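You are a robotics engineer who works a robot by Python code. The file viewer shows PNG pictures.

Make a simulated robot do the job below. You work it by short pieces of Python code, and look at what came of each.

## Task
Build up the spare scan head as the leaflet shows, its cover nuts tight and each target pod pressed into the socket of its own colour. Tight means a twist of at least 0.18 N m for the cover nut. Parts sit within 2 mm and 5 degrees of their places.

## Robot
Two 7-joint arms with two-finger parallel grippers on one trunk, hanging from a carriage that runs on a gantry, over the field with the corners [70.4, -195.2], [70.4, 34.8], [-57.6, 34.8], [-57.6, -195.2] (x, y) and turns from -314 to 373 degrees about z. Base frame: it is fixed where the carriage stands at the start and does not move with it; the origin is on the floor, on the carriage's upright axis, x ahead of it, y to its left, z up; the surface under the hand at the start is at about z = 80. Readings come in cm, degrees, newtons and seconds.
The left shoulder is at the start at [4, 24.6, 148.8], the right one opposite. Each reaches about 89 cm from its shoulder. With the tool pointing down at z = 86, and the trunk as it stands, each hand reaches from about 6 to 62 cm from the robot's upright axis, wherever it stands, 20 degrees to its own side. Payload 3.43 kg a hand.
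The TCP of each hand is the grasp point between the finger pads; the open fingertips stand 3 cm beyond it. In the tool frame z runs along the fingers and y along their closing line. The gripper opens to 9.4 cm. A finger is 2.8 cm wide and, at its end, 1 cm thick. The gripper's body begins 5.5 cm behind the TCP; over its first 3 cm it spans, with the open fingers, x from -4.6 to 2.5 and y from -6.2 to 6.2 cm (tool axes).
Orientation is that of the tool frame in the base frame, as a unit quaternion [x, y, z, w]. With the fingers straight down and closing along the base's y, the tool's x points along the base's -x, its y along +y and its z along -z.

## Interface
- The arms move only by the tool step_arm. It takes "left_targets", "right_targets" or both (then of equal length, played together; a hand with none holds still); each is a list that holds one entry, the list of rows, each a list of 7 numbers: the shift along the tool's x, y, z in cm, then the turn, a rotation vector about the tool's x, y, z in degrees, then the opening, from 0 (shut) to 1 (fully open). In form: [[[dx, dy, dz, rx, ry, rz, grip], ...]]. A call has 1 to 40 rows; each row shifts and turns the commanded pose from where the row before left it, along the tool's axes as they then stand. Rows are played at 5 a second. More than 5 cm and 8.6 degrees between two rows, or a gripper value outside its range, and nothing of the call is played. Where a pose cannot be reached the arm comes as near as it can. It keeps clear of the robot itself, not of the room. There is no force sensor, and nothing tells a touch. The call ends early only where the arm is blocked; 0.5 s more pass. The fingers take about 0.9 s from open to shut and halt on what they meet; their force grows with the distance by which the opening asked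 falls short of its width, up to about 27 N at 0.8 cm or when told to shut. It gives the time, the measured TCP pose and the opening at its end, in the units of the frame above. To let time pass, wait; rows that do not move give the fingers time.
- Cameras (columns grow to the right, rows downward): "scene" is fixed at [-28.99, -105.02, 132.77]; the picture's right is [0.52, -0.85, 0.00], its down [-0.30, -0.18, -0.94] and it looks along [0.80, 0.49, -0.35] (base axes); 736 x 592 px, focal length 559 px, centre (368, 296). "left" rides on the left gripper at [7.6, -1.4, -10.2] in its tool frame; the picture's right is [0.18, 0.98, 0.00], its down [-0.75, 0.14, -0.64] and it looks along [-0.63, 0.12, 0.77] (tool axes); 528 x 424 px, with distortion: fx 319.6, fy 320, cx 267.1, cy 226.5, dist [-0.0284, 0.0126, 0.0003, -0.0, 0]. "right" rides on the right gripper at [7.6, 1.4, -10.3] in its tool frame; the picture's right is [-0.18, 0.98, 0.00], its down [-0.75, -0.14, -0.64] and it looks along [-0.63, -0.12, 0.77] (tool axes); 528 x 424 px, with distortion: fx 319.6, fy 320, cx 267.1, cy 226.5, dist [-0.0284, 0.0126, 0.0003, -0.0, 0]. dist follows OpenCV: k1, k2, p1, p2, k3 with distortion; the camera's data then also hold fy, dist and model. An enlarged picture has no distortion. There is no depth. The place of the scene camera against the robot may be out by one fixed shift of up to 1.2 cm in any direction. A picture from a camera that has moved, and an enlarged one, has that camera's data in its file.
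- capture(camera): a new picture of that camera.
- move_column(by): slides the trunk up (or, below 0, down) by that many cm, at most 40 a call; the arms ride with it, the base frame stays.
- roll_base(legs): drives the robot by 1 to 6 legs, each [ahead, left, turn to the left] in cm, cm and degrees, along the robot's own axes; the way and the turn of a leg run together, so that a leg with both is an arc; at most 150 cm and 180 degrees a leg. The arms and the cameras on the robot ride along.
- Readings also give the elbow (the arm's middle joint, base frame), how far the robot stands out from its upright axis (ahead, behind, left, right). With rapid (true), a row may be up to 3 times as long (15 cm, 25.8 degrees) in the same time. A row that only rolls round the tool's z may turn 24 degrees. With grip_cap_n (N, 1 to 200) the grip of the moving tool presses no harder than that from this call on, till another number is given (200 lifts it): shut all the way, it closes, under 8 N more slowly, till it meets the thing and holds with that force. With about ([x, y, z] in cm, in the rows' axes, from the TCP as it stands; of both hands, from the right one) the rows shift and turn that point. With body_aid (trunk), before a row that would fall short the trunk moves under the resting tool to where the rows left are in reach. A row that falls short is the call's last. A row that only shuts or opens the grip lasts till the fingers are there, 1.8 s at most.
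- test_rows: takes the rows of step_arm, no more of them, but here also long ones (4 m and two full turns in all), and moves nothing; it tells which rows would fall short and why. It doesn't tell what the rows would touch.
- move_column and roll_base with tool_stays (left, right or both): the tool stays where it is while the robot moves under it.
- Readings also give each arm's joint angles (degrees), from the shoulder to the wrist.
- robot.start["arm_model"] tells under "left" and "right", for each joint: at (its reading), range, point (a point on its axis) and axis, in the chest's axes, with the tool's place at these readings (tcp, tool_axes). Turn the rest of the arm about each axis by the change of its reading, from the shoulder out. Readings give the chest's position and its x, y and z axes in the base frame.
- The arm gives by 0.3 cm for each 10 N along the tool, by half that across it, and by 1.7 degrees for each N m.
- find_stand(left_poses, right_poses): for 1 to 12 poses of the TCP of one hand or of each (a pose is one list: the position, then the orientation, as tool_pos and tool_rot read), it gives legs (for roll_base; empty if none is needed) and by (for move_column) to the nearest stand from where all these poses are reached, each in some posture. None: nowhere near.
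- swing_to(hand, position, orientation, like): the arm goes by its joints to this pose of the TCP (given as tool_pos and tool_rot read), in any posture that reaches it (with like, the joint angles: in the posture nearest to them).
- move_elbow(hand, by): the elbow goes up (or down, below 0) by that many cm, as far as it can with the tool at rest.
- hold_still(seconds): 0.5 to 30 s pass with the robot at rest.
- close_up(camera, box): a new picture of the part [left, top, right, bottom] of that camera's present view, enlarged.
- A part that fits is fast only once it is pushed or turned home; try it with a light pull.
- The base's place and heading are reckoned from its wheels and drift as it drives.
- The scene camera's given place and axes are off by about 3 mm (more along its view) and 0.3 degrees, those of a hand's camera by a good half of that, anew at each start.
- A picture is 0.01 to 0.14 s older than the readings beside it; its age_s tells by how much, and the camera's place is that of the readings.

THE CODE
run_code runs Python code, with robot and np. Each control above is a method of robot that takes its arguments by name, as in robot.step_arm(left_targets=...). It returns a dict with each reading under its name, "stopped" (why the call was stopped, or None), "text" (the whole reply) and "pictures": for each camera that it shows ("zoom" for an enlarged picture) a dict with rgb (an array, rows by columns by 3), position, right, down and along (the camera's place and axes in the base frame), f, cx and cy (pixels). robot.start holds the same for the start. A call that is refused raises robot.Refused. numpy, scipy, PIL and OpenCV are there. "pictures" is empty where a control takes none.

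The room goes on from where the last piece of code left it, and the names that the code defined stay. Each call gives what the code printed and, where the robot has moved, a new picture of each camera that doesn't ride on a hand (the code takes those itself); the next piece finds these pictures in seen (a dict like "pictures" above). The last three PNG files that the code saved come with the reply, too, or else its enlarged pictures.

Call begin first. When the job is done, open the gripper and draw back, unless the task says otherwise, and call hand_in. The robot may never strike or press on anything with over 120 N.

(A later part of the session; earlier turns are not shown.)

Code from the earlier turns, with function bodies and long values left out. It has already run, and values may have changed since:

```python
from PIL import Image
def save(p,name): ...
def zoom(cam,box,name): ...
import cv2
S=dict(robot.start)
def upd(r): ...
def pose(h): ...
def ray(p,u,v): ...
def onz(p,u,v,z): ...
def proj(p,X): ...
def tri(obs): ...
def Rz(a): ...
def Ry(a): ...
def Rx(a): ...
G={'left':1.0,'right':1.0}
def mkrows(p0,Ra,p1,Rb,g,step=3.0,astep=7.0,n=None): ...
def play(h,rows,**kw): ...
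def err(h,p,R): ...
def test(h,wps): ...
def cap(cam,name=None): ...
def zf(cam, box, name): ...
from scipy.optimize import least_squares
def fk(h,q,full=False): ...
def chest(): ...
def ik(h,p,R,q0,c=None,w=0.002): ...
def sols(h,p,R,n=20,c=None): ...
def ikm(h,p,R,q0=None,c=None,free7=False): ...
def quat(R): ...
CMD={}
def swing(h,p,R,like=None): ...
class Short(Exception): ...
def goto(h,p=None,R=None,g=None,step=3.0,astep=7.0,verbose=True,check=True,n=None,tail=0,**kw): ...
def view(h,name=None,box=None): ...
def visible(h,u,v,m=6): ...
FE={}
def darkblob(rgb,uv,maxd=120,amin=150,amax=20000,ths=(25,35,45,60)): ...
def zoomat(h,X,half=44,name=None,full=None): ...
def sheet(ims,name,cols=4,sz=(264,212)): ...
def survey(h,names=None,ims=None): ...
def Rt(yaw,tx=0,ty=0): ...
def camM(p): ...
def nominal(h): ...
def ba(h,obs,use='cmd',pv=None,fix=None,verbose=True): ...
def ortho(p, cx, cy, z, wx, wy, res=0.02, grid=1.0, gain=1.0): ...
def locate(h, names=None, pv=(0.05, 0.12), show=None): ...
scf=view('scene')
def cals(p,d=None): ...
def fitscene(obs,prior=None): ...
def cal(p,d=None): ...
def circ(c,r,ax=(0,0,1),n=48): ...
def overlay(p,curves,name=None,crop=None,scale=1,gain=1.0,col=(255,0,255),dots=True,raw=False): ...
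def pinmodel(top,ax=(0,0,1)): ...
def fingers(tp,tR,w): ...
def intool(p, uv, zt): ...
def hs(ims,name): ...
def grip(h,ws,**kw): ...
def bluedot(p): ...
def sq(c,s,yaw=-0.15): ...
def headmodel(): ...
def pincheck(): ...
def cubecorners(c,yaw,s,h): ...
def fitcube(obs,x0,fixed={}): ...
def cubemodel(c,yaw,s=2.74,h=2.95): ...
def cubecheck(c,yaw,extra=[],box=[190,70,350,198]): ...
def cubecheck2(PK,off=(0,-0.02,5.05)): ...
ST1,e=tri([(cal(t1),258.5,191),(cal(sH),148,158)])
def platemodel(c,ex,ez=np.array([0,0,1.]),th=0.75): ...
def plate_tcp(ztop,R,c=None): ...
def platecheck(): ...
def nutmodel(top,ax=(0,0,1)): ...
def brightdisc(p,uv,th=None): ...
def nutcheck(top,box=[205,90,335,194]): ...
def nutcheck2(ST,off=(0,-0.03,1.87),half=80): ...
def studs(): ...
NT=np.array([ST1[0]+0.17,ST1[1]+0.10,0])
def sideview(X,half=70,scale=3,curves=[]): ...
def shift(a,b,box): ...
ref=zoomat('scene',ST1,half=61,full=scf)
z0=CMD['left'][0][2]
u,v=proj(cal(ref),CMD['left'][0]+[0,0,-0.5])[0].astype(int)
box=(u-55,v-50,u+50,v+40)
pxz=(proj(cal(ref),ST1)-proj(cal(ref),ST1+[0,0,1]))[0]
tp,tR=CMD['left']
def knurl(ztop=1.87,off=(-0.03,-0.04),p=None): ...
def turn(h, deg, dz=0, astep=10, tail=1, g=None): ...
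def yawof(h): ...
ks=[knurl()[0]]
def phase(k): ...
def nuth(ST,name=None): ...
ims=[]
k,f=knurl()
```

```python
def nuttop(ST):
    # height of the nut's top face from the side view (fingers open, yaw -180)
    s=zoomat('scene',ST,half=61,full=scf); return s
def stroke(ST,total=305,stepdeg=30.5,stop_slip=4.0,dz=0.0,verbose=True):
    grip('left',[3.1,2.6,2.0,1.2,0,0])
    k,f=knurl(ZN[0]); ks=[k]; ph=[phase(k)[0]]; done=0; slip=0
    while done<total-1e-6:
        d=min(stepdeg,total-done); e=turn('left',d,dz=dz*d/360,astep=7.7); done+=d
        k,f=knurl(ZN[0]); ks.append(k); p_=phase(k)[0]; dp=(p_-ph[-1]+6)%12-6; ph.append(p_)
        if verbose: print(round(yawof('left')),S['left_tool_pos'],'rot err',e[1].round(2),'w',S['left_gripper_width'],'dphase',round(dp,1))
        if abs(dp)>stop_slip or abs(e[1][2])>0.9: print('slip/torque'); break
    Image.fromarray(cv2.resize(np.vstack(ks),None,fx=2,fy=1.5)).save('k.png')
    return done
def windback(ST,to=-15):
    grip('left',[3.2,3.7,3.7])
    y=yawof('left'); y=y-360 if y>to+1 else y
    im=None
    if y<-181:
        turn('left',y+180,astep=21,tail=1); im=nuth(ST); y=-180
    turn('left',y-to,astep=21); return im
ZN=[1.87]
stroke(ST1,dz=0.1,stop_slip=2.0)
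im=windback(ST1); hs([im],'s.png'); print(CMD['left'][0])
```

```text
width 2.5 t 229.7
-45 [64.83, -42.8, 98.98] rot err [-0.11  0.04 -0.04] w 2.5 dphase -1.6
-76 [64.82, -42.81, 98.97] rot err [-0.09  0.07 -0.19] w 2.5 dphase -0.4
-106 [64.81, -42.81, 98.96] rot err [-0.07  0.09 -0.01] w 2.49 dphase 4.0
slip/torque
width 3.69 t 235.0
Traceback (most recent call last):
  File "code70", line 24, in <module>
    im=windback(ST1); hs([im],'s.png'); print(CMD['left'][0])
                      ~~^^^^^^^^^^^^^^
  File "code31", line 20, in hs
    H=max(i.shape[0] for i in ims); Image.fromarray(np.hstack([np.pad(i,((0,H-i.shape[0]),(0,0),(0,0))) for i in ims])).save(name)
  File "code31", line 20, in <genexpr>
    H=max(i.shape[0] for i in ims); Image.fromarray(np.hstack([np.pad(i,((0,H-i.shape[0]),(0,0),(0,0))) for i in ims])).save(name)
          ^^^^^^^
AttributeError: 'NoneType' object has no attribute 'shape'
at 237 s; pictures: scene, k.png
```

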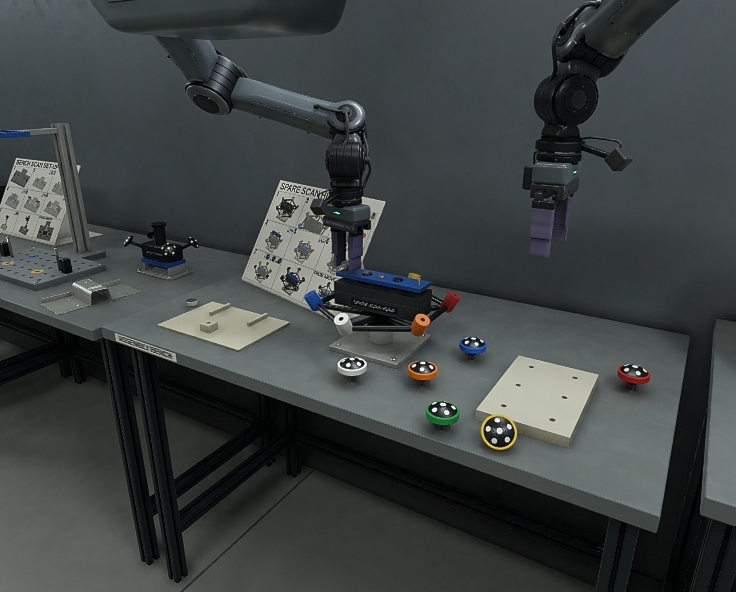

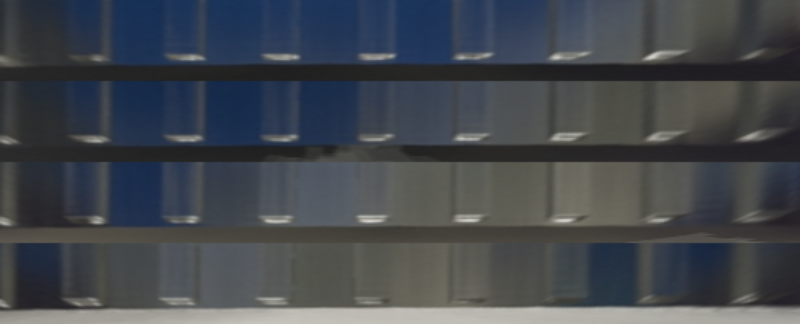

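```python
def phase(k):
    an=np.arange(-50,50,0.25); m=np.abs(an)<36; best=(0,0)
    G_=k.astype(float).mean(2)
    for r0 in range(24,50):
        t=G_[r0:r0+4].mean(0)-G_[r0-9:r0-5].mean(0)
        t=t-cv2.GaussianBlur(t[None],(0,0),20)[0]
        c=np.sum((t*np.exp(2j*np.pi*an/12))[m])/m.sum()
        sc_=abs(c)*(1 if (G_[r0:r0+4].mean(0)-G_[r0-9:r0-5].mean(0))[m].mean()>0 else 0)
        if sc_>best[1]: best=(np.degrees(np.angle(c))/30,sc_)
    return best
print([np.round(phase(k),1) for k in ks])
stroke(ST1,dz=0.1,stop_slip=2.5)
im=windback(ST1); print(CMD['left'][0])
if im is not None: hs([im],'s.png')
```

```text
[array([0.7, 7.6]), array([-0. ,  6.3]), array([-0.8,  4.8]), array([ 0.1, 18.3]), array([-0.1, 19.1]), array([-0.5, 18.8]), array([-0.8, 21.2])]
width 2.47 t 238.8
-45 [64.83, -42.79, 98.86] rot err [-0.15 -0.06  0.32] w 2.47 dphase -0.2
-76 [64.83, -42.79, 98.86] rot err [-0.32 -0.04  0.29] w 2.47 dphase -0.2
-106 [64.81, -42.79, 98.85] rot err [-0.16  0.02  0.4 ] w 2.47 dphase 5.6
slip/torque
width 3.7 t 243.6
[ 64.901 -42.778  98.919]
at 245 s; pictures: scene, k.png
```

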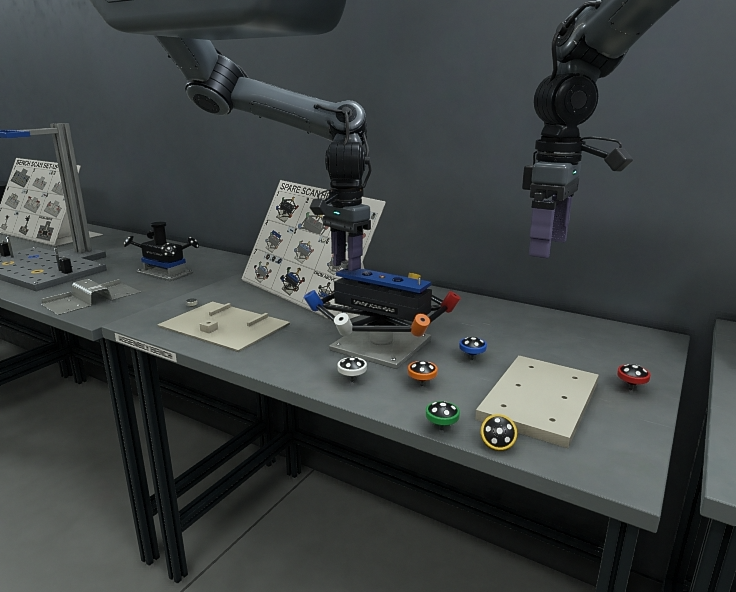

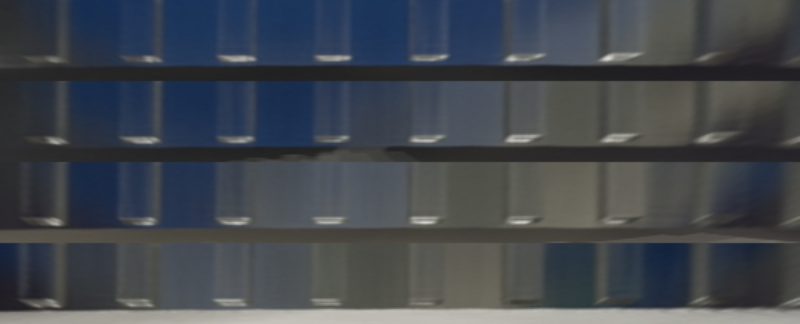

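```python
def phase(k,r0=None):
    an=np.arange(-50,50,0.25); m=np.abs(an)<36; G_=k.astype(float).mean(2); out=[]
    for r in (range(24,48) if r0 is None else [r0]):
        t=G_[r:r+3].mean(0)-G_[r-7:r-4].mean(0); t=t-cv2.GaussianBlur(t[None],(0,0),20)[0]
        c=np.sum((t*np.exp(2j*np.pi*an/12))[m])/m.sum()
        pos=(G_[r:r+3].mean(0)-G_[r-7:r-4].mean(0))[m].mean()>0
        out.append((abs(c)*(pos or r0 is not None),np.degrees(np.angle(c))/30,r))
    a,p,r=max(out); return p,a,r
def stroke(ST,total=305,stepdeg=30.5,stop_slip=2.5,dz=0.0,verbose=True,close=True):
    if close: grip('left',[3.1,2.6,2.0,1.2,0,0])
    k,f=knurl(ZN[0]); ks=[k]; p_,a,r0=phase(k); ph=[p_]; done=0; al=0
    while done<total-1e-6:
        d=min(stepdeg,total-done); e=turn('left',d,dz=dz*d/360,astep=7.7); done+=d
        k,f=knurl(ZN[0]); ks.append(k); p_,a,_=phase(k,r0); dp=(p_-ph[-1]+6)%12-6; ph.append(p_)
        if verbose: print(round(yawof('left')),S['left_tool_pos'],'rot err',e[1].round(2),'w',S['left_gripper_width'],'dphase',round(dp,1),round(a,1))
        al=al+1 if abs(dp)>stop_slip else 0
        if al>=2 or abs(e[1][2])>1.2: print('slip/torque'); break
    Image.fromarray(cv2.resize(np.vstack(ks),None,fx=2,fy=1.5)).save('k.png')
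    return done
stroke(ST1,dz=0.1)
im=windback(ST1); print(CMD['left'][0])
if im is not None: hs([im],'s.png')
```

```text
width 2.49 t 247.4
-45 [64.92, -42.77, 98.83] rot err [-0.17  0.19  0.47] w 2.49 dphase -0.2 16.0
-76 [64.9, -42.77, 98.82] rot err [-0.34  0.12  0.13] w 2.49 dphase -0.1 12.8
-106 [64.88, -42.77, 98.82] rot err [-0.18 -0.14  0.4 ] w 2.49 dphase -0.7 5.0
-137 [64.82, -42.76, 98.91] rot err [-0.08  0.21  0.33] w 2.49 dphase -0.3 5.3
-168 [64.81, -42.74, 98.91] rot err [-0.11 -0.01  0.36] w 2.49 dphase 0.8 11.9
162 [64.82, -42.73, 98.9] rot err [-0.23  0.04  0.05] w 2.49 dphase -0.3 22.9
132 [64.83, -42.72, 98.89] rot err [-0.06  0.15  0.34] w 2.49 dphase 0.0 23.4
101 [64.84, -42.71, 98.88] rot err [-0.02  0.16  0.28] w 2.49 dphase -0.1 19.6
71 [64.86, -42.71, 98.87] rot err [-0.23  0.12  0.22] w 2.49 dphase -0.2 18.7
40 [64.87, -42.71, 98.87] rot err [-0.25  0.03  0.24] w 2.49 dphase -0.4 12.9
width 3.67 t 260.0
[ 64.901 -42.778  98.834]
at 264 s; pictures: scene, k.png, s.png
```

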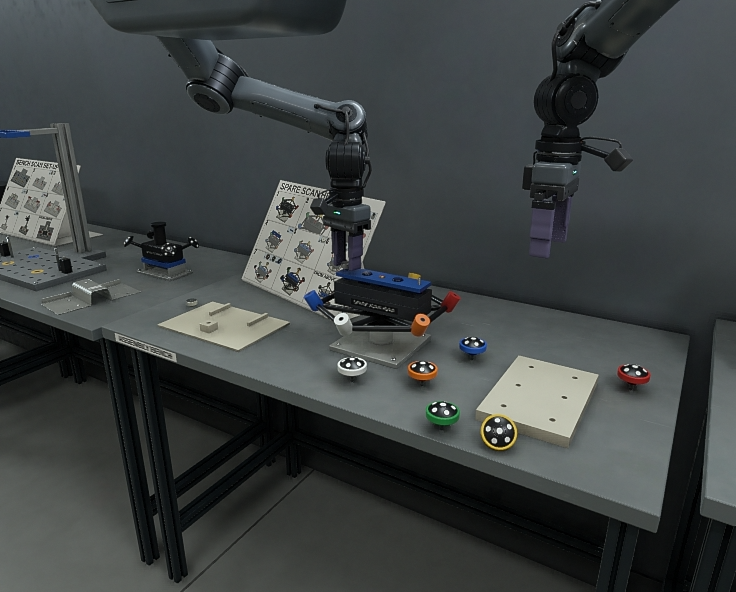

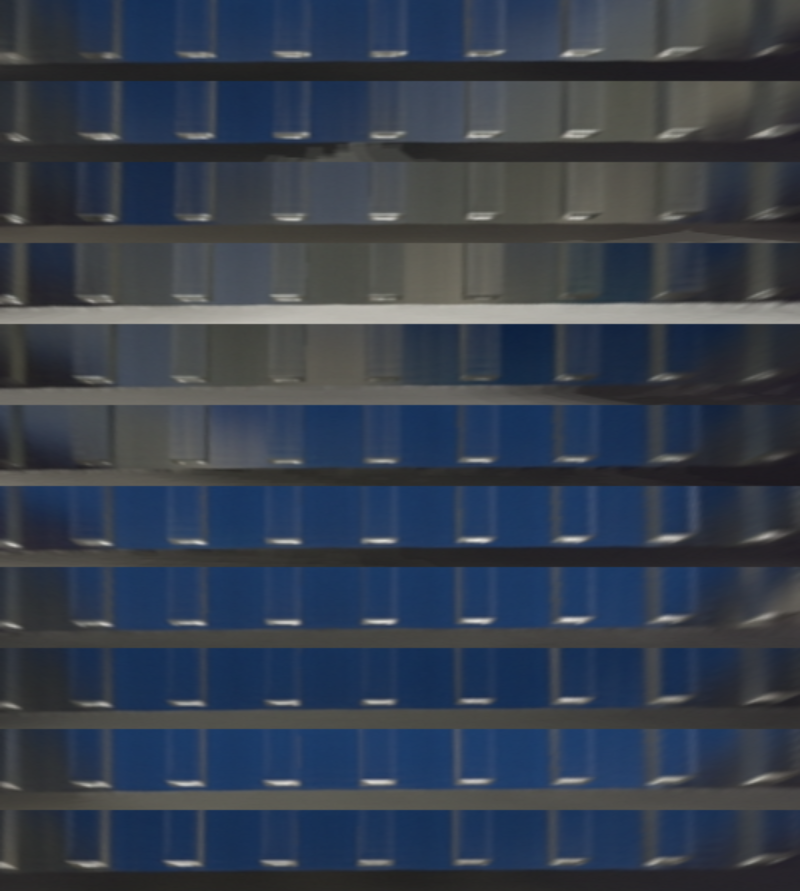

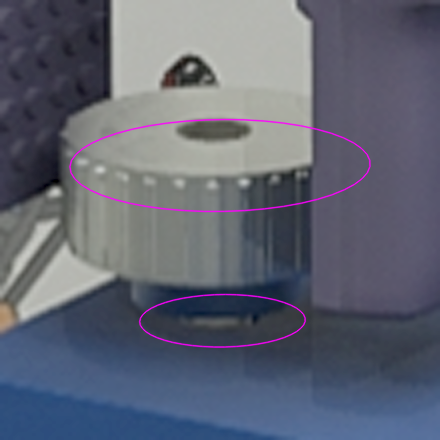

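```python
ims=[]
for i in range(2):
    d=stroke(ST1,dz=0.1)
    if d<300: break
    ims.append(windback(ST1)); print(CMD['left'][0])
if ims: hs(ims,'s.png')
```

```text
width 2.5 t 265.9
-45 [64.9, -42.9, 98.95] rot err [-0.12  0.3   0.32] w 2.5 dphase -0.1 16.1
-76 [64.89, -42.9, 98.94] rot err [-0.02  0.16  0.29] w 2.5 dphase -0.0 12.9
-106 [64.88, -42.89, 98.93] rot err [-0.32  0.05  0.24] w 2.5 dphase -0.5 5.5
-137 [64.87, -42.89, 98.92] rot err [-0.21 -0.08  0.69] w 2.5 dphase -0.2 4.5
-168 [64.87, -42.89, 98.91] rot err [ 0.01 -0.11  0.47] w 2.5 dphase 0.8 9.3
162 [64.88, -42.89, 98.9] rot err [-0.11  0.02  0.51] w 2.5 dphase 0.1 17.8
132 [64.79, -42.77, 98.92] rot err [-0.21  0.09  0.49] w 2.5 dphase 0.1 19.1
101 [64.79, -42.76, 98.92] rot err [-0.34  0.13  0.36] w 2.5 dphase -0.1 24.2
71 [64.8, -42.75, 98.91] rot err [-0.39  0.15  0.28] w 2.5 dphase -0.3 21.4
40 [64.8, -42.75, 98.91] rot err [-0.29  0.14  0.6 ] w 2.5 dphase -0.3 15.8
width 3.67 t 278.5
[ 64.901 -42.778  98.75 ]
width 2.48 t 284.6
-45 [64.93, -42.84, 98.97] rot err [0.   0.   0.47] w 2.48 dphase -4.9 0.2
-76 [64.91, -42.85, 98.96] rot err [-0.25  0.05  0.38] w 2.48 dphase -2.9 1.0
slip/torque
at 287 s; pictures: scene, k.png, s.png
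```

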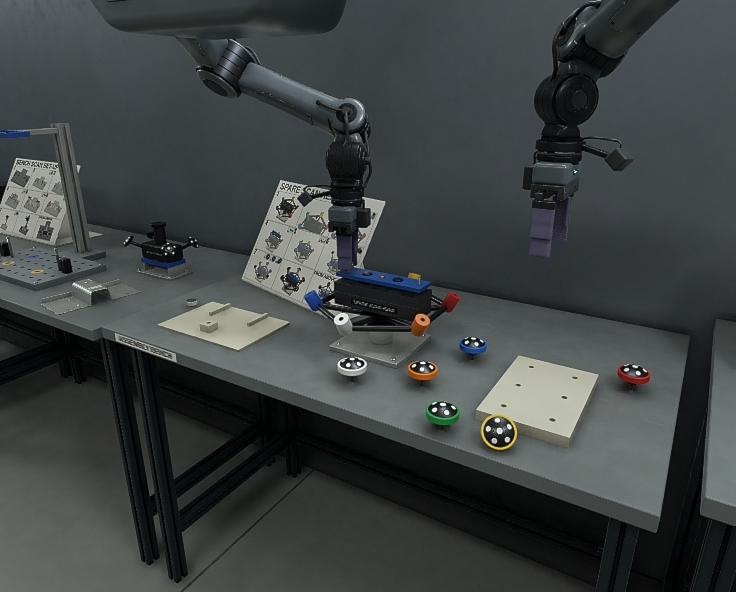

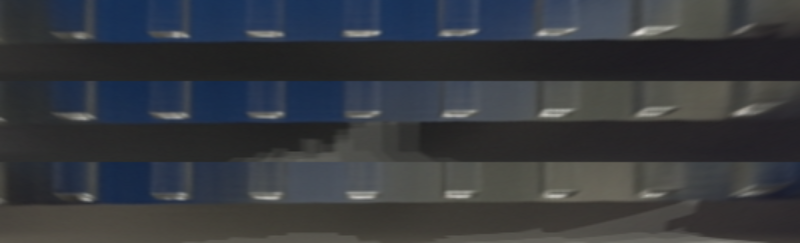

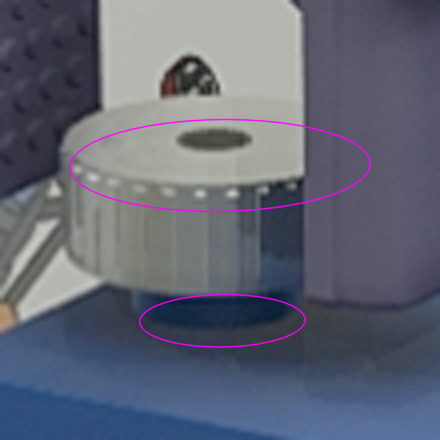

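```python
def phase(k,r0=None):
    an=np.arange(-50,50,0.25); m=np.abs(an)<36; G_=k.astype(float).mean(2); out=[]
    for r in (range(12,51) if r0 is None else [r0]):
        t=G_[r:r+3].mean(0)-G_[r-7:r-4].mean(0); t=t-cv2.GaussianBlur(t[None],(0,0),20)[0]
        c=np.sum((t*np.exp(2j*np.pi*an/12))[m])/m.sum()
        pos=(G_[r:r+3].mean(0)-G_[r-7:r-4].mean(0))[m].mean()>0
        out.append((abs(c)*(pos or r0 is not None),np.degrees(np.angle(c))/30,r))
    a,p,r=max(out); return p,a,r
windback(ST1)
print(S['left_tool_pos'],CMD['left'][0])
CMD['left']=(np.array([CMD['left'][0][0],CMD['left'][0][1],98.97]),CMD['left'][1])
goto('left',NT+[0,0,98.72],step=0.15,tail=2)
print(phase(knurl()[0]))
d=stroke(ST1,dz=0.1)
if d>300: hs([windback(ST1)],'s.png'); print(S['left_tool_pos'],CMD['left'][0])
```

```text
width 3.69 t 288.5
[64.93, -42.7, 99.04] [ 64.901 -42.778  98.733]
left cmd [ 64.901 -42.778  98.72 ] err [-0.131  0.008 -0.02 ] [-0.13 -0.1   0.52] w 3.69 t 290.6 q [ 48.  18. -88.  87. -74. -38. 138.]
(np.float64(1.2036486795876837), np.float64(4.1305489068030985), 37)
width 2.47 t 292.8
-45 [64.91, -42.88, 98.67] rot err [-0.17  0.19  0.83] w 2.47 dphase 0.1 13.8
-76 [64.88, -42.88, 98.66] rot err [-0.25  0.05  0.54] w 2.47 dphase 0.3 11.9
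-107 [64.79, -42.84, 98.66] rot err [-0.28 -0.21  0.65] w 2.46 dphase -0.2 4.5
-137 [64.79, -42.83, 98.64] rot err [-0.19  0.17  0.54] w 2.46 dphase 0.6 3.0
-168 [64.78, -42.81, 98.64] rot err [-0.24  0.09  0.71] w 2.46 dphase 1.4 4.8
162 [64.78, -42.8, 98.63] rot err [-0.21  0.15  0.39] w 2.46 dphase 0.3 12.8
132 [64.8, -42.79, 98.62] rot err [-0.16  0.2   0.45] w 2.46 dphase 0.1 14.6
101 [64.87, -42.66, 98.62] rot err [0.15 0.18 0.45] w 2.46 dphase 0.0 15.1
71 [64.88, -42.66, 98.62] rot err [0.   0.   0.54] w 2.43 dphase 0.3 21.9
40 [64.9, -42.67, 98.61] rot err [ 0.04 -0.11  0.6 ] w 2.43 dphase 0.1 18.7
width 3.74 t 305.7
[64.92, -42.7, 98.69] [ 64.901 -42.778  98.635]
at 310 s; pictures: scene, k.png, s.png
```

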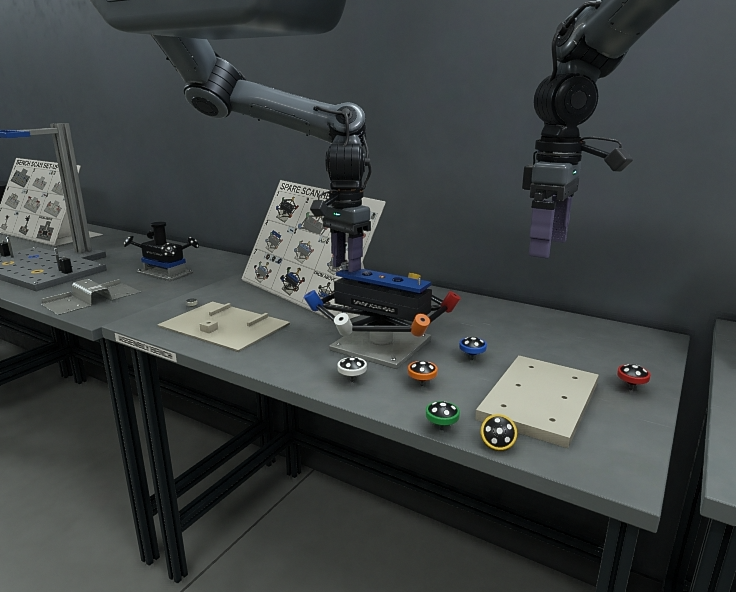

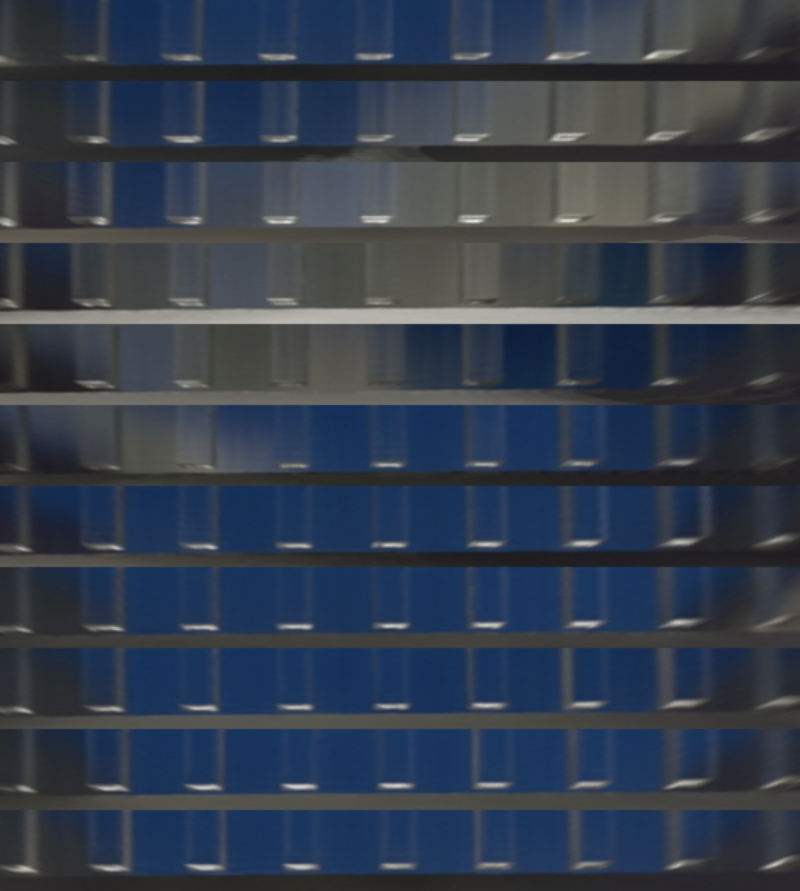

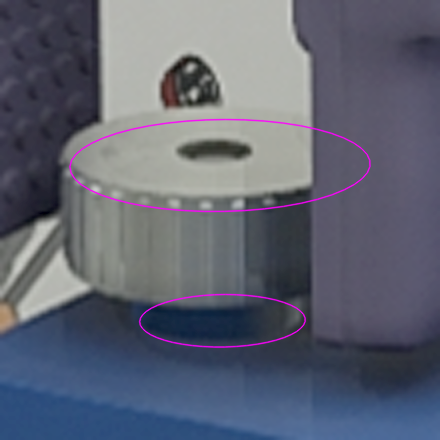

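```python
d=stroke(ST1,total=300,stepdeg=20,dz=0.1); print(d)
hs([nuth(ST1)],'s.png')
```

```text
width 2.44 t 312.0
-35 [64.93, -42.82, 98.75] rot err [-0.11  0.03  0.81] w 2.44 dphase 0.1 14.4
-55 [64.92, -42.83, 98.74] rot err [-0.1   0.05  0.74] w 2.44 dphase -0.2 14.1
-75 [64.91, -42.84, 98.74] rot err [-0.18  0.14  0.94] w 2.44 dphase -0.3 10.6
-95 [64.89, -42.82, 98.73] rot err [-0.41 -0.06  1.11] w 2.43 dphase -1.0 6.1
-115 [64.88, -42.81, 98.73] rot err [-0.28  0.23  0.76] w 2.44 dphase -1.3 3.2
-135 [64.89, -42.79, 98.72] rot err [-0.26  0.02  0.9 ] w 2.44 dphase 0.9 0.4
-155 [64.9, -42.78, 98.72] rot err [-0.27  0.17  0.9 ] w 2.44 dphase 1.7 0.3
-175 [65.18, -42.74, 98.64] rot err [-0.12  0.11  0.96] w 2.5 dphase -6.0 0.1
165 [64.94, -42.83, 98.65] rot err [0.04 0.34 1.22] w 2.45 dphase -3.4 0.1
slip/torque
180
at 320 s; pictures: scene, k.png, s.png
```

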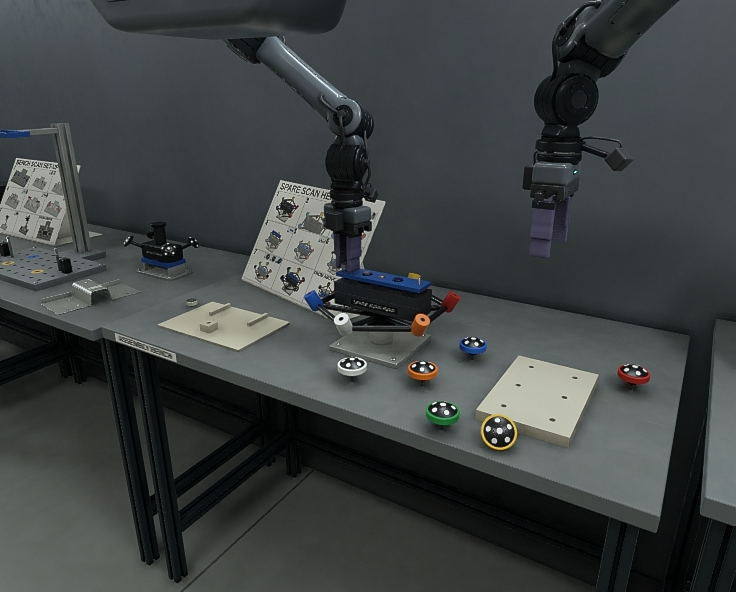

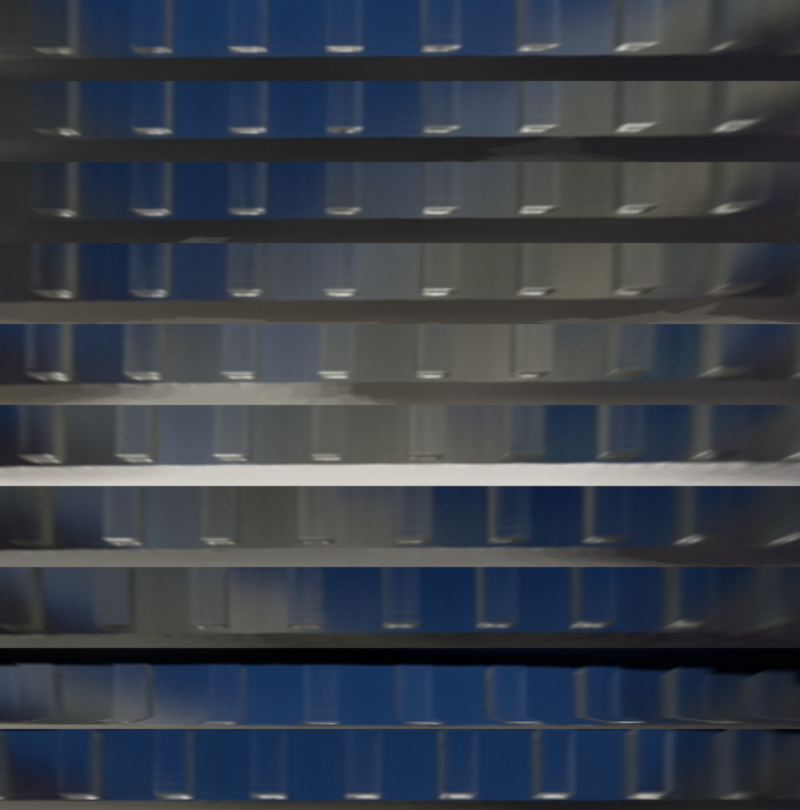

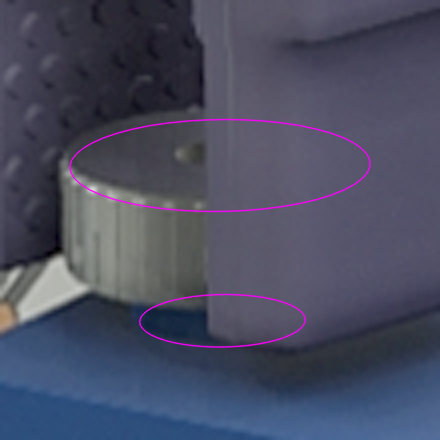

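```python
def handrot(a,b,z=95.3,ST=None):
    # rotation of the hand between two pictures, from the background (ECC on a rectified view)
    qa=cal(a); tp,tR=qa['tool']; n=300; res=0.03
    I,J=np.meshgrid(np.arange(n),np.arange(n),indexing='ij')
    P=tp+np.stack([(6.0-I*res),(J-n/2)*res,np.full(I.shape,tp[2]-z)],-1).reshape(-1,3)@tR.T
    uv=proj(qa,P).astype(np.float32); mp=(uv[:,0].reshape(n,n),uv[:,1].reshape(n,n))
    A,B=[cv2.remap(p['rgb'],*mp,cv2.INTER_CUBIC) for p in(a,b)]
    return A,B
ks=[]
for i in range(6):
    e=turn('left',5,astep=2.5,tail=1); k,f=knurl(1.87); ks.append(k)
    print(round(yawof('left')),S['left_tool_pos'],e[1].round(2),S['left_gripper_width'],S['left_joint angles'][6],np.round(phase(k),1))
Image.fromarray(cv2.resize(np.vstack(ks),None,fx=2,fy=1.5)).save('k.png')
pa=view('left','l.png')
grip('left',[3.2,3.7,3.7,3.7]); print(S['left_tool_pos'],err('left',*CMD['left'])[1],S['left_joint angles'][6])
pb=view('left','l2.png')
```

```text
160 [64.95, -42.84, 98.65] [-0.13 -0.09  1.  ] 2.45 -28.3 [ 5.1 12.2 45. ]
155 [64.95, -42.84, 98.65] [-0.36 -0.04  0.99] 2.47 -33.0 [ 2.9 10.5 45. ]
150 [64.91, -42.83, 98.65] [-0.08  0.14  1.04] 2.5 -37.1 [-0.5 23.3 42. ]
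145 [64.89, -42.83, 98.65] [-0.11  0.03  0.81] 2.51 -41.6 [-5.  22.5 41. ]
140 [64.72, -42.78, 98.69] [-0.32  0.12  0.63] 2.5 -46.7 [ 2.9 19.8 30. ]
135 [64.76, -42.83, 98.69] [0.24 0.27 0.44] 2.44 -50.9 [-2.1 23.9 34. ]
width 3.67 t 325.7
[64.89, -42.69, 98.71] [0.3   0.124 0.439] -50.9
at 326 s; pictures: scene, k.png, l.png, l2.png
```

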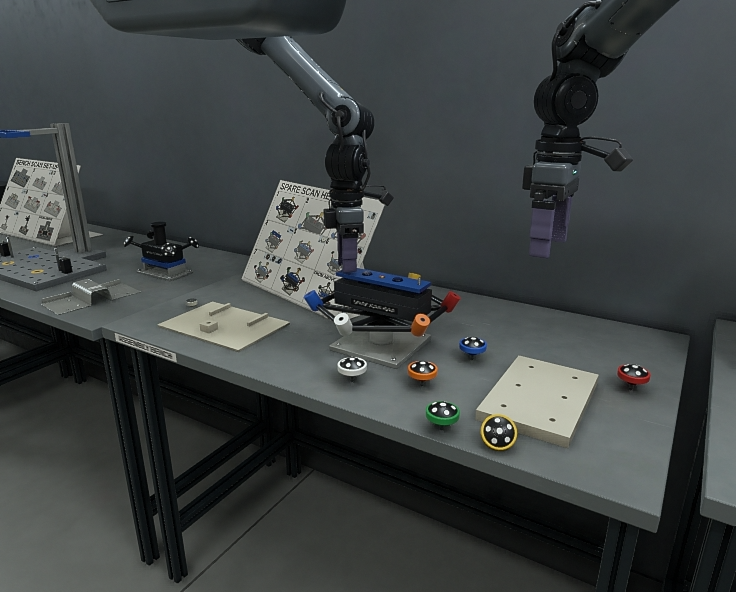

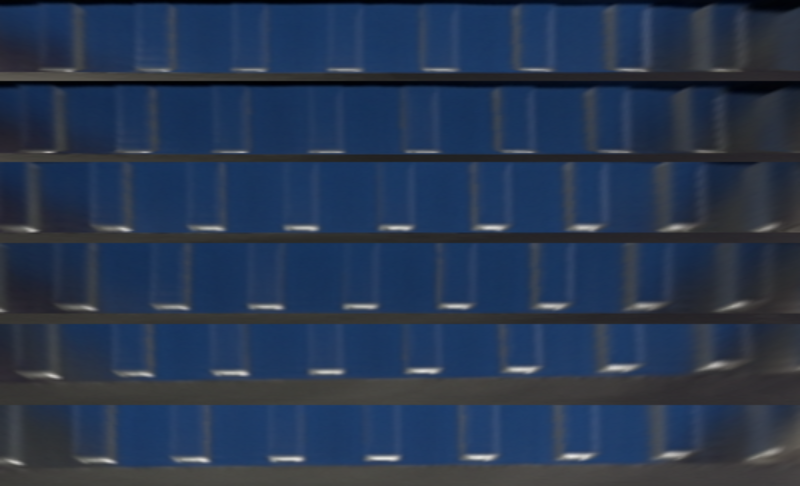

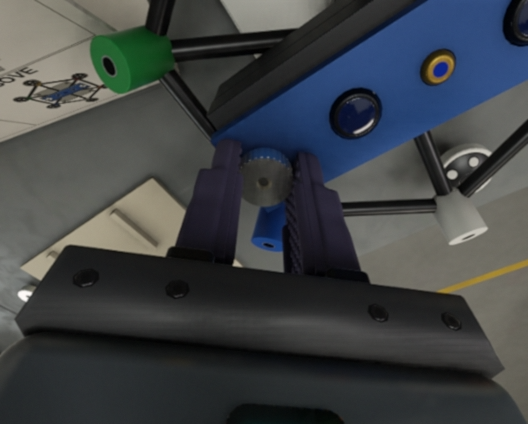

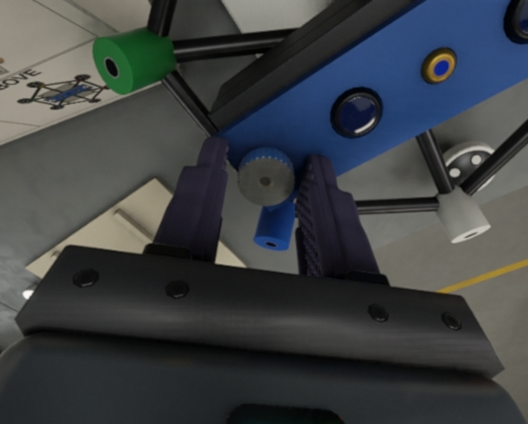

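```python
FE['dot']=np.array([64.775,-51.2,95.63])
def handpose(h,names,mask=None,pv=(0.2,1.0)):
    full=view(h); obs=[]
    for n in names:
        u,v=proj(cal(full),FE[n])[0]
        if not(8<u<520 and 8<v<416): continue
        z=zoomat(h,FE[n],full=full); uv=proj(cal(z),FE[n])[0]
        if n=='dot':
            r_=cv2.GaussianBlur(z['rgb'],(0,0),1).astype(float); m=((r_[...,2]>2.2*r_[...,0]+8)&(r_[...,2]>2.2*r_[...,1]+8)).astype(np.uint8)
            nl,lab,st,ce=cv2.connectedComponentsWithStats(m); c=[(np.linalg.norm(ce[i]-uv),ce[i]) for i in range(1,nl) if 300<st[i,4]<8000]
            b=min(c,key=lambda x:x[0]) if c else None
        else: b=darkblob(z['rgb'],uv,maxd=70,ths=(15,22,30,45,60))
        if b is not None and b[0]<70: obs.append((n,z,b[1]))
    def f(d):
        res=[]
        for n,z,uv in obs:
            q=cal(z,d); res+=list((proj(q,FE[n])[0]-uv)/q['f']*((FE[n]-q['position'])@q['along'])/0.01)
        return np.r_[res,d[:3]/pv[0],d[3:5]/0.15,d[5]/pv[1]]
    s=least_squares(f,np.zeros(6)); return s.x,[o[0] for o in obs],np.abs(s.fun[:-6]).max()*0.01 if obs else None
def twisttest(steps=(0,0.5,0.5,1,1,1,1,1,2,2),names=('green','white','blue','dot','yellow','orange','red')):
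    d,nm,e=handpose('left',names); print('open',d.round(2),nm,e); base=d[5]
    grip('left',[3.1,2.6,2.0,1.2,0,0]); tot=0; out=[]
    for st in steps:
        if st: turn('left',st,tail=1)
        tot+=st; d,nm,e=handpose('left',names); k,f=knurl(1.87); ph=phase(k)
        print(tot,'lag',round(d[5]-base,2),'Nm',round((d[5]-base)/1.7,2),d.round(2),nm,round(e,3),'knurl',round(ph[0],1),'read',err('left',*CMD['left'])[1][2].round(2),S['left_gripper_width'])
    grip('left',[3.2,3.7,3.7,3.7]); d,nm,e=handpose('left',names); print('open',d.round(2),nm,e)
twisttest(names=('green','white','blue','dot'))
```

```text
open [-0.07 -0.03  0.21  0.19  0.16  0.49] ['green', 'blue', 'dot'] 0.013140161969685515
width 2.44 t 327.5
0 lag -0.19 Nm -0.11 [-0.14 -0.1   0.19  0.01  0.02  0.3 ] ['green', 'blue', 'dot'] 0.001 knurl -3.0 read 0.33 2.44
0.5 lag 0.21 Nm 0.12 [-0.14 -0.1   0.18  0.09  0.02  0.7 ] ['green', 'blue', 'dot'] 0.009 knurl -3.1 read 0.83 2.44
1.0 lag 0.31 Nm 0.18 [-0.14 -0.11  0.19  0.05  0.05  0.8 ] ['green', 'blue', 'dot'] 0.003 knurl -3.7 read 0.82 2.44
2.0 lag 0.27 Nm 0.16 [-0.13 -0.13  0.17  0.2   0.07  0.76] ['green', 'blue', 'dot'] 0.018 knurl -4.7 read 0.95 2.44
3.0 lag 0.12 Nm 0.07 [-0.13 -0.14  0.15  0.39 -0.06  0.61] ['green', 'blue', 'dot'] 0.042 knurl -5.7 read 0.61 2.45
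4.0 lag 0.37 Nm 0.22 [-0.08 -0.1   0.23 -0.06  0.16  0.87] ['green', 'blue', 'dot'] 0.013 knurl 5.3 read 0.84 2.45
5.0 lag 0.63 Nm 0.37 [-0.07 -0.08  0.25 -0.31  0.21  1.13] ['green', 'blue', 'dot'] 0.041 knurl 4.8 read 0.97 2.45
6.0 lag 0.7 Nm 0.41 [-0.05 -0.09  0.28 -0.59  0.37  1.19] ['green', 'blue', 'dot'] 0.076 knurl 3.8 read 0.95 2.45
8.0 lag -1.54 Nm -0.91 [ 0.05 -0.21  0.16  2.22  0.65 -1.05] ['green', 'blue', 'dot'] 0.154 knurl 2.3 read 1.05 2.45
10.0 lag -1.01 Nm -0.59 [-0.03 -0.16  0.08  1.11 -0.35 -0.51] ['green', 'blue', 'dot'] 0.103 knurl 1.0 read 1.25 2.45
width 3.73 t 334.0
open [ 0.1   0.06  0.33 -0.63  0.38  0.39] ['green', 'blue', 'dot'] 0.07838056449722942
at 334 s; pictures: scene, 918_zoom.png, 919_zoom.png, 920_zoom.png
```

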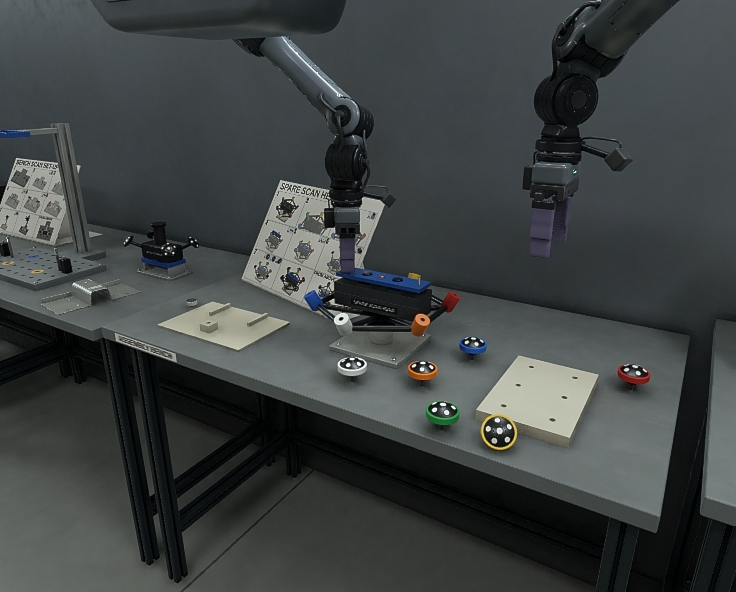

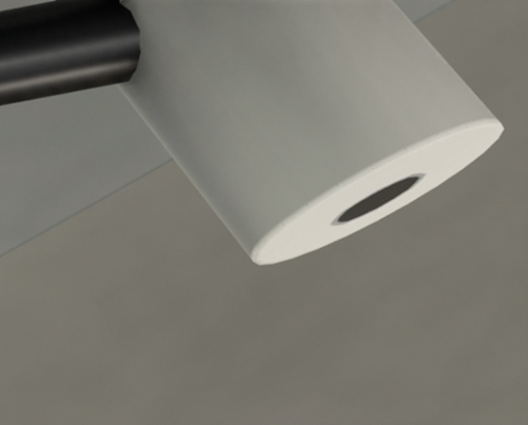

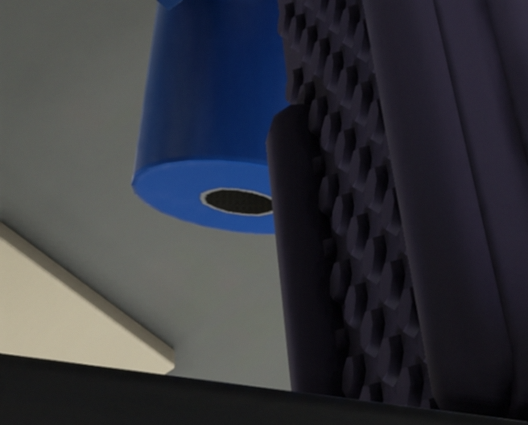

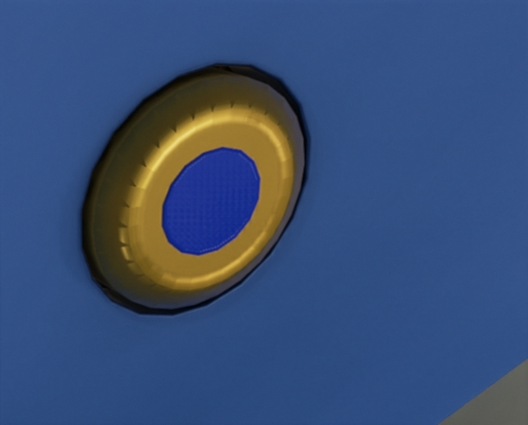

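```python
def darkblob(rgb,uv,maxd=120,amin=150,amax=20000,ths=(25,35,45,60),_old=darkblob):
    return _old(rgb,uv,maxd,amin,amax,tuple(ths)+(80,100))
def twistlog(steps,names,tag):
    tot=0;out=[]
    for st in steps:
        if st: turn('left',st,astep=2,tail=1)
        tot+=st; d,nm,e=handpose('left',names); k,f=knurl(1.95); ph=phase(k)
        print(tag,tot,'lag',round(d[5],2),d[:5].round(2),len(nm),round(e,3),'knurl',round(ph[0],1),'read',err('left',*CMD['left'])[1][2].round(2),S['left_gripper_width']); out.append(d[5])
    return out
turn('left',-30,astep=10); nm=('green','white','dot')
c_=twistlog([2,2,2,2],nm,'open')
grip('left',[3.1,2.6,2.0,1.2,0,0])
g_=twistlog([0]+[2]*15,nm,'grip')
grip('left',[3.2,3.7,3.7,3.7]); c2=twistlog([0,2,2],nm,'open')
hs([nuth(ST1)],'s.png')
```

```text
open 2 lag 1.0 [-0.07  0.04  0.22 -0.11  0.15] 3 0.004 knurl -0.2 read 0.65 3.73
open 4 lag 0.8 [-0.08  0.02  0.23  0.05  0.2 ] 3 0.006 knurl -2.9 read 0.65 3.73
open 6 lag 0.5 [-0.1  -0.01  0.22  0.47  0.3 ] 3 0.023 knurl -5.7 read 0.51 3.73
open 8 lag 0.79 [-0.12  0.05  0.2  -0.07  0.21] 3 0.003 knurl 4.4 read 0.48 3.73
width 2.51 t 339.1
grip 0 lag 0.54 [-0.12 -0.09  0.2  -0.05  0.12] 3 0.001 knurl -1.5 read 0.48 2.51
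grip 2 lag 1.33 [-0.1  -0.1   0.2  -0.13  0.18] 3 0.004 knurl -2.7 read 0.92 2.51
grip 4 lag 1.42 [-0.07 -0.12  0.2  -0.22  0.21] 3 0.007 knurl -4.8 read 1.11 2.51
grip 6 lag 1.3 [-0.06 -0.14  0.2  -0.22  0.02] 3 0.007 knurl 5.1 read 0.83 2.51
grip 8 lag 1.05 [-0.04 -0.14  0.2  -0.09  0.1 ] 3 0.002 knurl 2.8 read 0.76 2.51
grip 10 lag 1.33 [-0.03 -0.16  0.2  -0.21  0.11] 3 0.005 knurl 1.3 read 0.91 2.5
grip 12 lag 1.24 [-0.07 -0.14  0.21 -0.32  0.09] 3 0.01 knurl -0.8 read 0.69 2.48
grip 14 lag 0.93 [-0.08 -0.12  0.2  -0.14 -0.04] 3 0.006 knurl -3.0 read 0.59 2.47
grip 16 lag 0.94 [-0.07 -0.1   0.22 -0.39 -0.04] 3 0.016 knurl -4.7 read 0.74 2.47
grip 18 lag 1.08 [-0.03 -0.08  0.24 -0.59  0.01] 3 0.023 knurl 5.6 read 1.1 2.44
grip 20 lag 1.0 [-0.01 -0.05  0.25 -0.73  0.06] 3 0.028 knurl 3.9 read 0.79 2.44
grip 22 lag 1.1 [ 0.02 -0.01  0.28 -1.19 -0.22] 3 0.053 knurl 2.6 read 1.25 2.44
grip 24 lag 0.87 [ 0.07  0.    0.31 -1.23 -0.1 ] 3 0.053 knurl 1.2 read 1.05 2.43
grip 26 lag 1.23 [-0.13 -0.09  0.18  0.01  0.  ] 2 0.001 knurl 0.1 read 1.2 2.43
grip 28 lag 1.32 [-0.14 -0.11  0.15  0.01  0.  ] 2 0.001 knurl -1.0 read 1.1 2.43
grip 30 lag 0.59 [-0.18  0.07  0.02  0.01  0.01] 1 0.0 knurl -2.2 read 1.09 2.46
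width 3.63 t 348.7
open 0 lag -0.04 [ 0.15  0.08  0.07  0.01 -0.02] 1 0.0 knurl 4.2 read 0.64 3.63
open 2 lag 0.55 [-0.07  0.13  0.07  0.01 -0.  ] 1 0.0 knurl 3.1 read 0.73 3.63
open 4 lag 0.52 [-0.05  0.13  0.07  0.01 -0.  ] 1 0.0 knurl 1.3 read 0.67 3.63
at 350 s; pictures: scene, s.png
```

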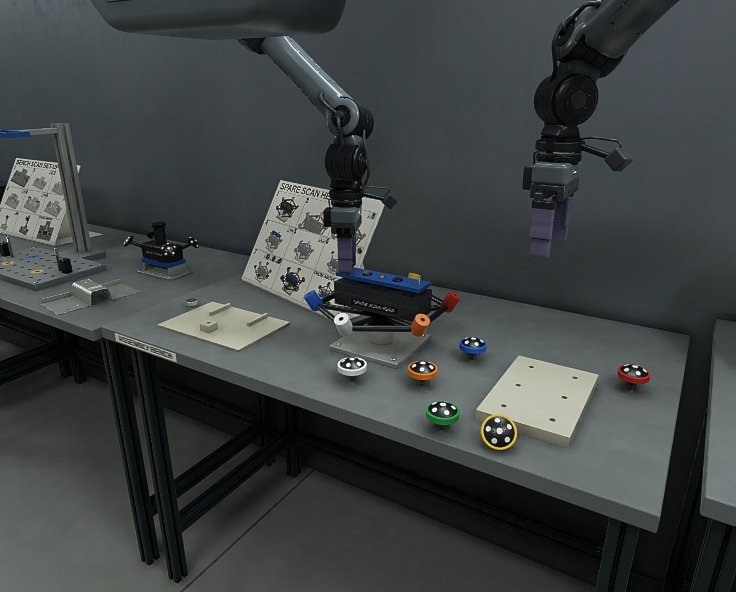

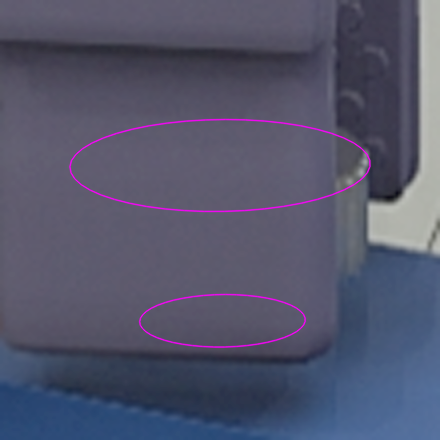

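```python
def nutangle(n=3):
    # absolute knurl angle (mod 12, clockwise positive), fingers open, at yaw -45
    y=yawof('left'); y=y-360 if y>0 else y
    turn('left',y+25,astep=21,tail=0); turn('left',20,astep=10,tail=2)
    k,f=knurl(1.95); return phase(k)[0],k
print(yawof('left'),S['left_tool_pos'])
a,k=nutangle(); print('angle',a,S['left_tool_pos']); ks=[k]
for i in range(3):
    grip('left',[3.1,2.6,2.0,1.2,0,0])
    e=turn('left',60,astep=5,tail=0); l1=e[1][2]
    grip('left',[3.2,3.7,3.7]); l2=err('left',*CMD['left'])[1][2]
    a,k=nutangle(); ks.append(k); print('lag',round(l1,2),round(l2,2),'angle',a,S['left_tool_pos'])
Image.fromarray(cv2.resize(np.vstack(ks),None,fx=2,fy=1.5)).save('k.png')
```

```text
113.00000000000004 [65.01, -42.71, 98.62]
angle 4.8282016868478275 [64.97, -42.74, 98.58]
width 2.5 t 355.2
width 3.69 t 359.5
lag 0.87 0.3 angle -4.981907317670665 [64.93, -42.77, 98.83]
width 2.53 t 363.5
width 3.7 t 367.8
lag 0.71 0.53 angle -2.501390231934523 [64.9, -42.63, 98.75]
width 2.51 t 372.4
width 3.69 t 376.9
lag 0.94 0.37 angle 3.563197601761583 [64.93, -42.73, 98.7]
at 379 s; pictures: scene, k.png
```

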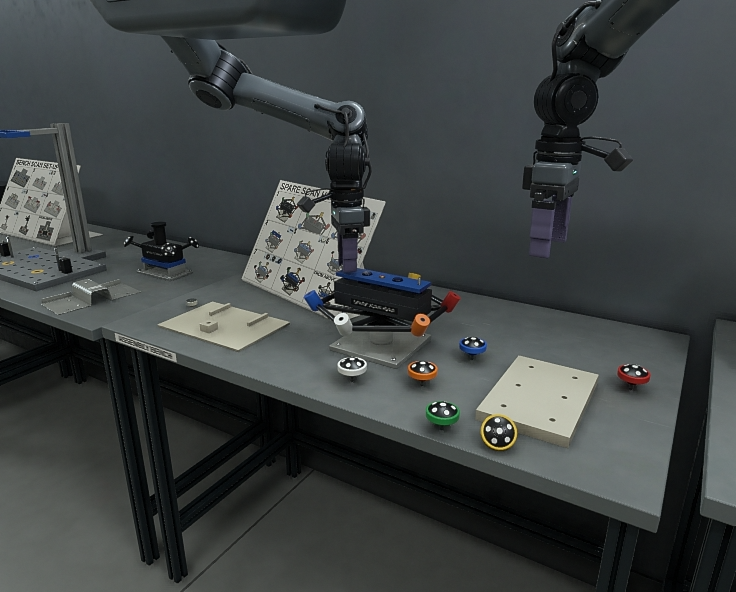

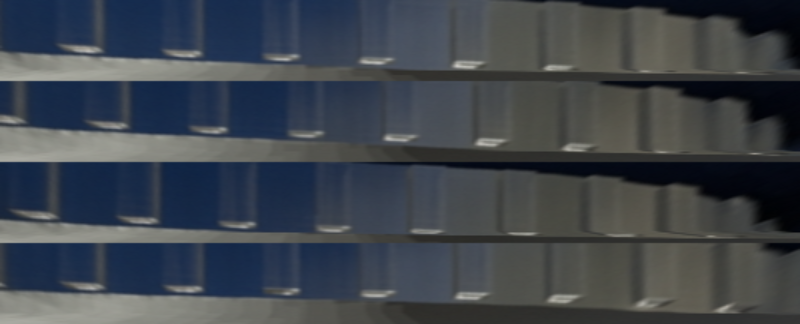

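```python
def nut_y(zt=1.95):
    # sideways offset of the nut in the tool frame, from the wheel's silhouette/top hole
    f=view('left',None,[215,110,325,198]); q=cal(f); tp,tR=q['tool']
    g=cv2.GaussianBlur(f['rgb'].astype(np.float32),(0,0),1.2); gx=cv2.Sobel(g,cv2.CV_32F,1,0); gy=cv2.Sobel(g,cv2.CV_32F,0,1)
    E=np.sqrt((gx**2+gy**2).sum(2)); E=np.minimum(E,np.percentile(E,95))
    an=np.linspace(0,2*np.pi,90,endpoint=False); best=(0,)
    ring=np.vstack([np.c_[1.285*np.cos(an),1.285*np.sin(an)],np.c_[0.335*np.cos(an[::2]),0.335*np.sin(an[::2])]])
    def score(x,y,z):
        uv=proj(q,np.c_[ring+[x,y],np.full(len(ring),z)]@tR.T+tp).astype(np.float32)
        return cv2.remap(E,uv[None,:,0],uv[None,:,1],cv2.INTER_LINEAR,borderValue=0).mean()
    for x in np.arange(-0.4,0.41,0.02):
        for y in np.arange(-0.4,0.41,0.02):
            s=score(x,y,zt)
            if s>best[0]: best=(s,x,y)
    im=overlay(f,[np.c_[ring+best[1:],np.full(len(ring),zt)]@tR.T+tp],None,gain=1.5)
    return best[1],best[2],im
def centre_nut(zt=1.95,apply=True):
    y=yawof('left'); y=y-360 if y>0 else y
    turn('left',y+90,astep=21,tail=2); x1,y1,i1=nut_y(zt); R1=CMD['left'][1]
    turn('left',90,astep=21,tail=2); x2,y2,i2=nut_y(zt); R2=CMD['left'][1]; i3=nuth(CUR[0])
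    d=(y1+0.03)*R1[:,1]+(y2+0.03)*R2[:,1]
    xs=np.array([x1-d@R1[:,0],x2-d@R2[:,0]]); dzt=-xs.mean()*(zt+10.46)/7.72
    print('offsets',(x1,y1),(x2,y2),'base',d,'x residual',xs,'-> nut top at tool z',zt-dzt)
    if apply: goto('left',CMD['left'][0]+d,verbose=False,tail=1)
    return [i1,i2,i3]
CUR=[ST1]
hs(centre_nut(),'s.png')
```

```text
offsets (np.float64(-0.09999999999999976), np.float64(-0.05999999999999972)) (np.float64(3.3306690738754696e-16), np.float64(0.04000000000000037)) base [-0.03 -0.07  0.  ] x residual [-0.03  0.03] -> nut top at tool z 1.9500000000000015
at 383 s; pictures: scene, s.png
```

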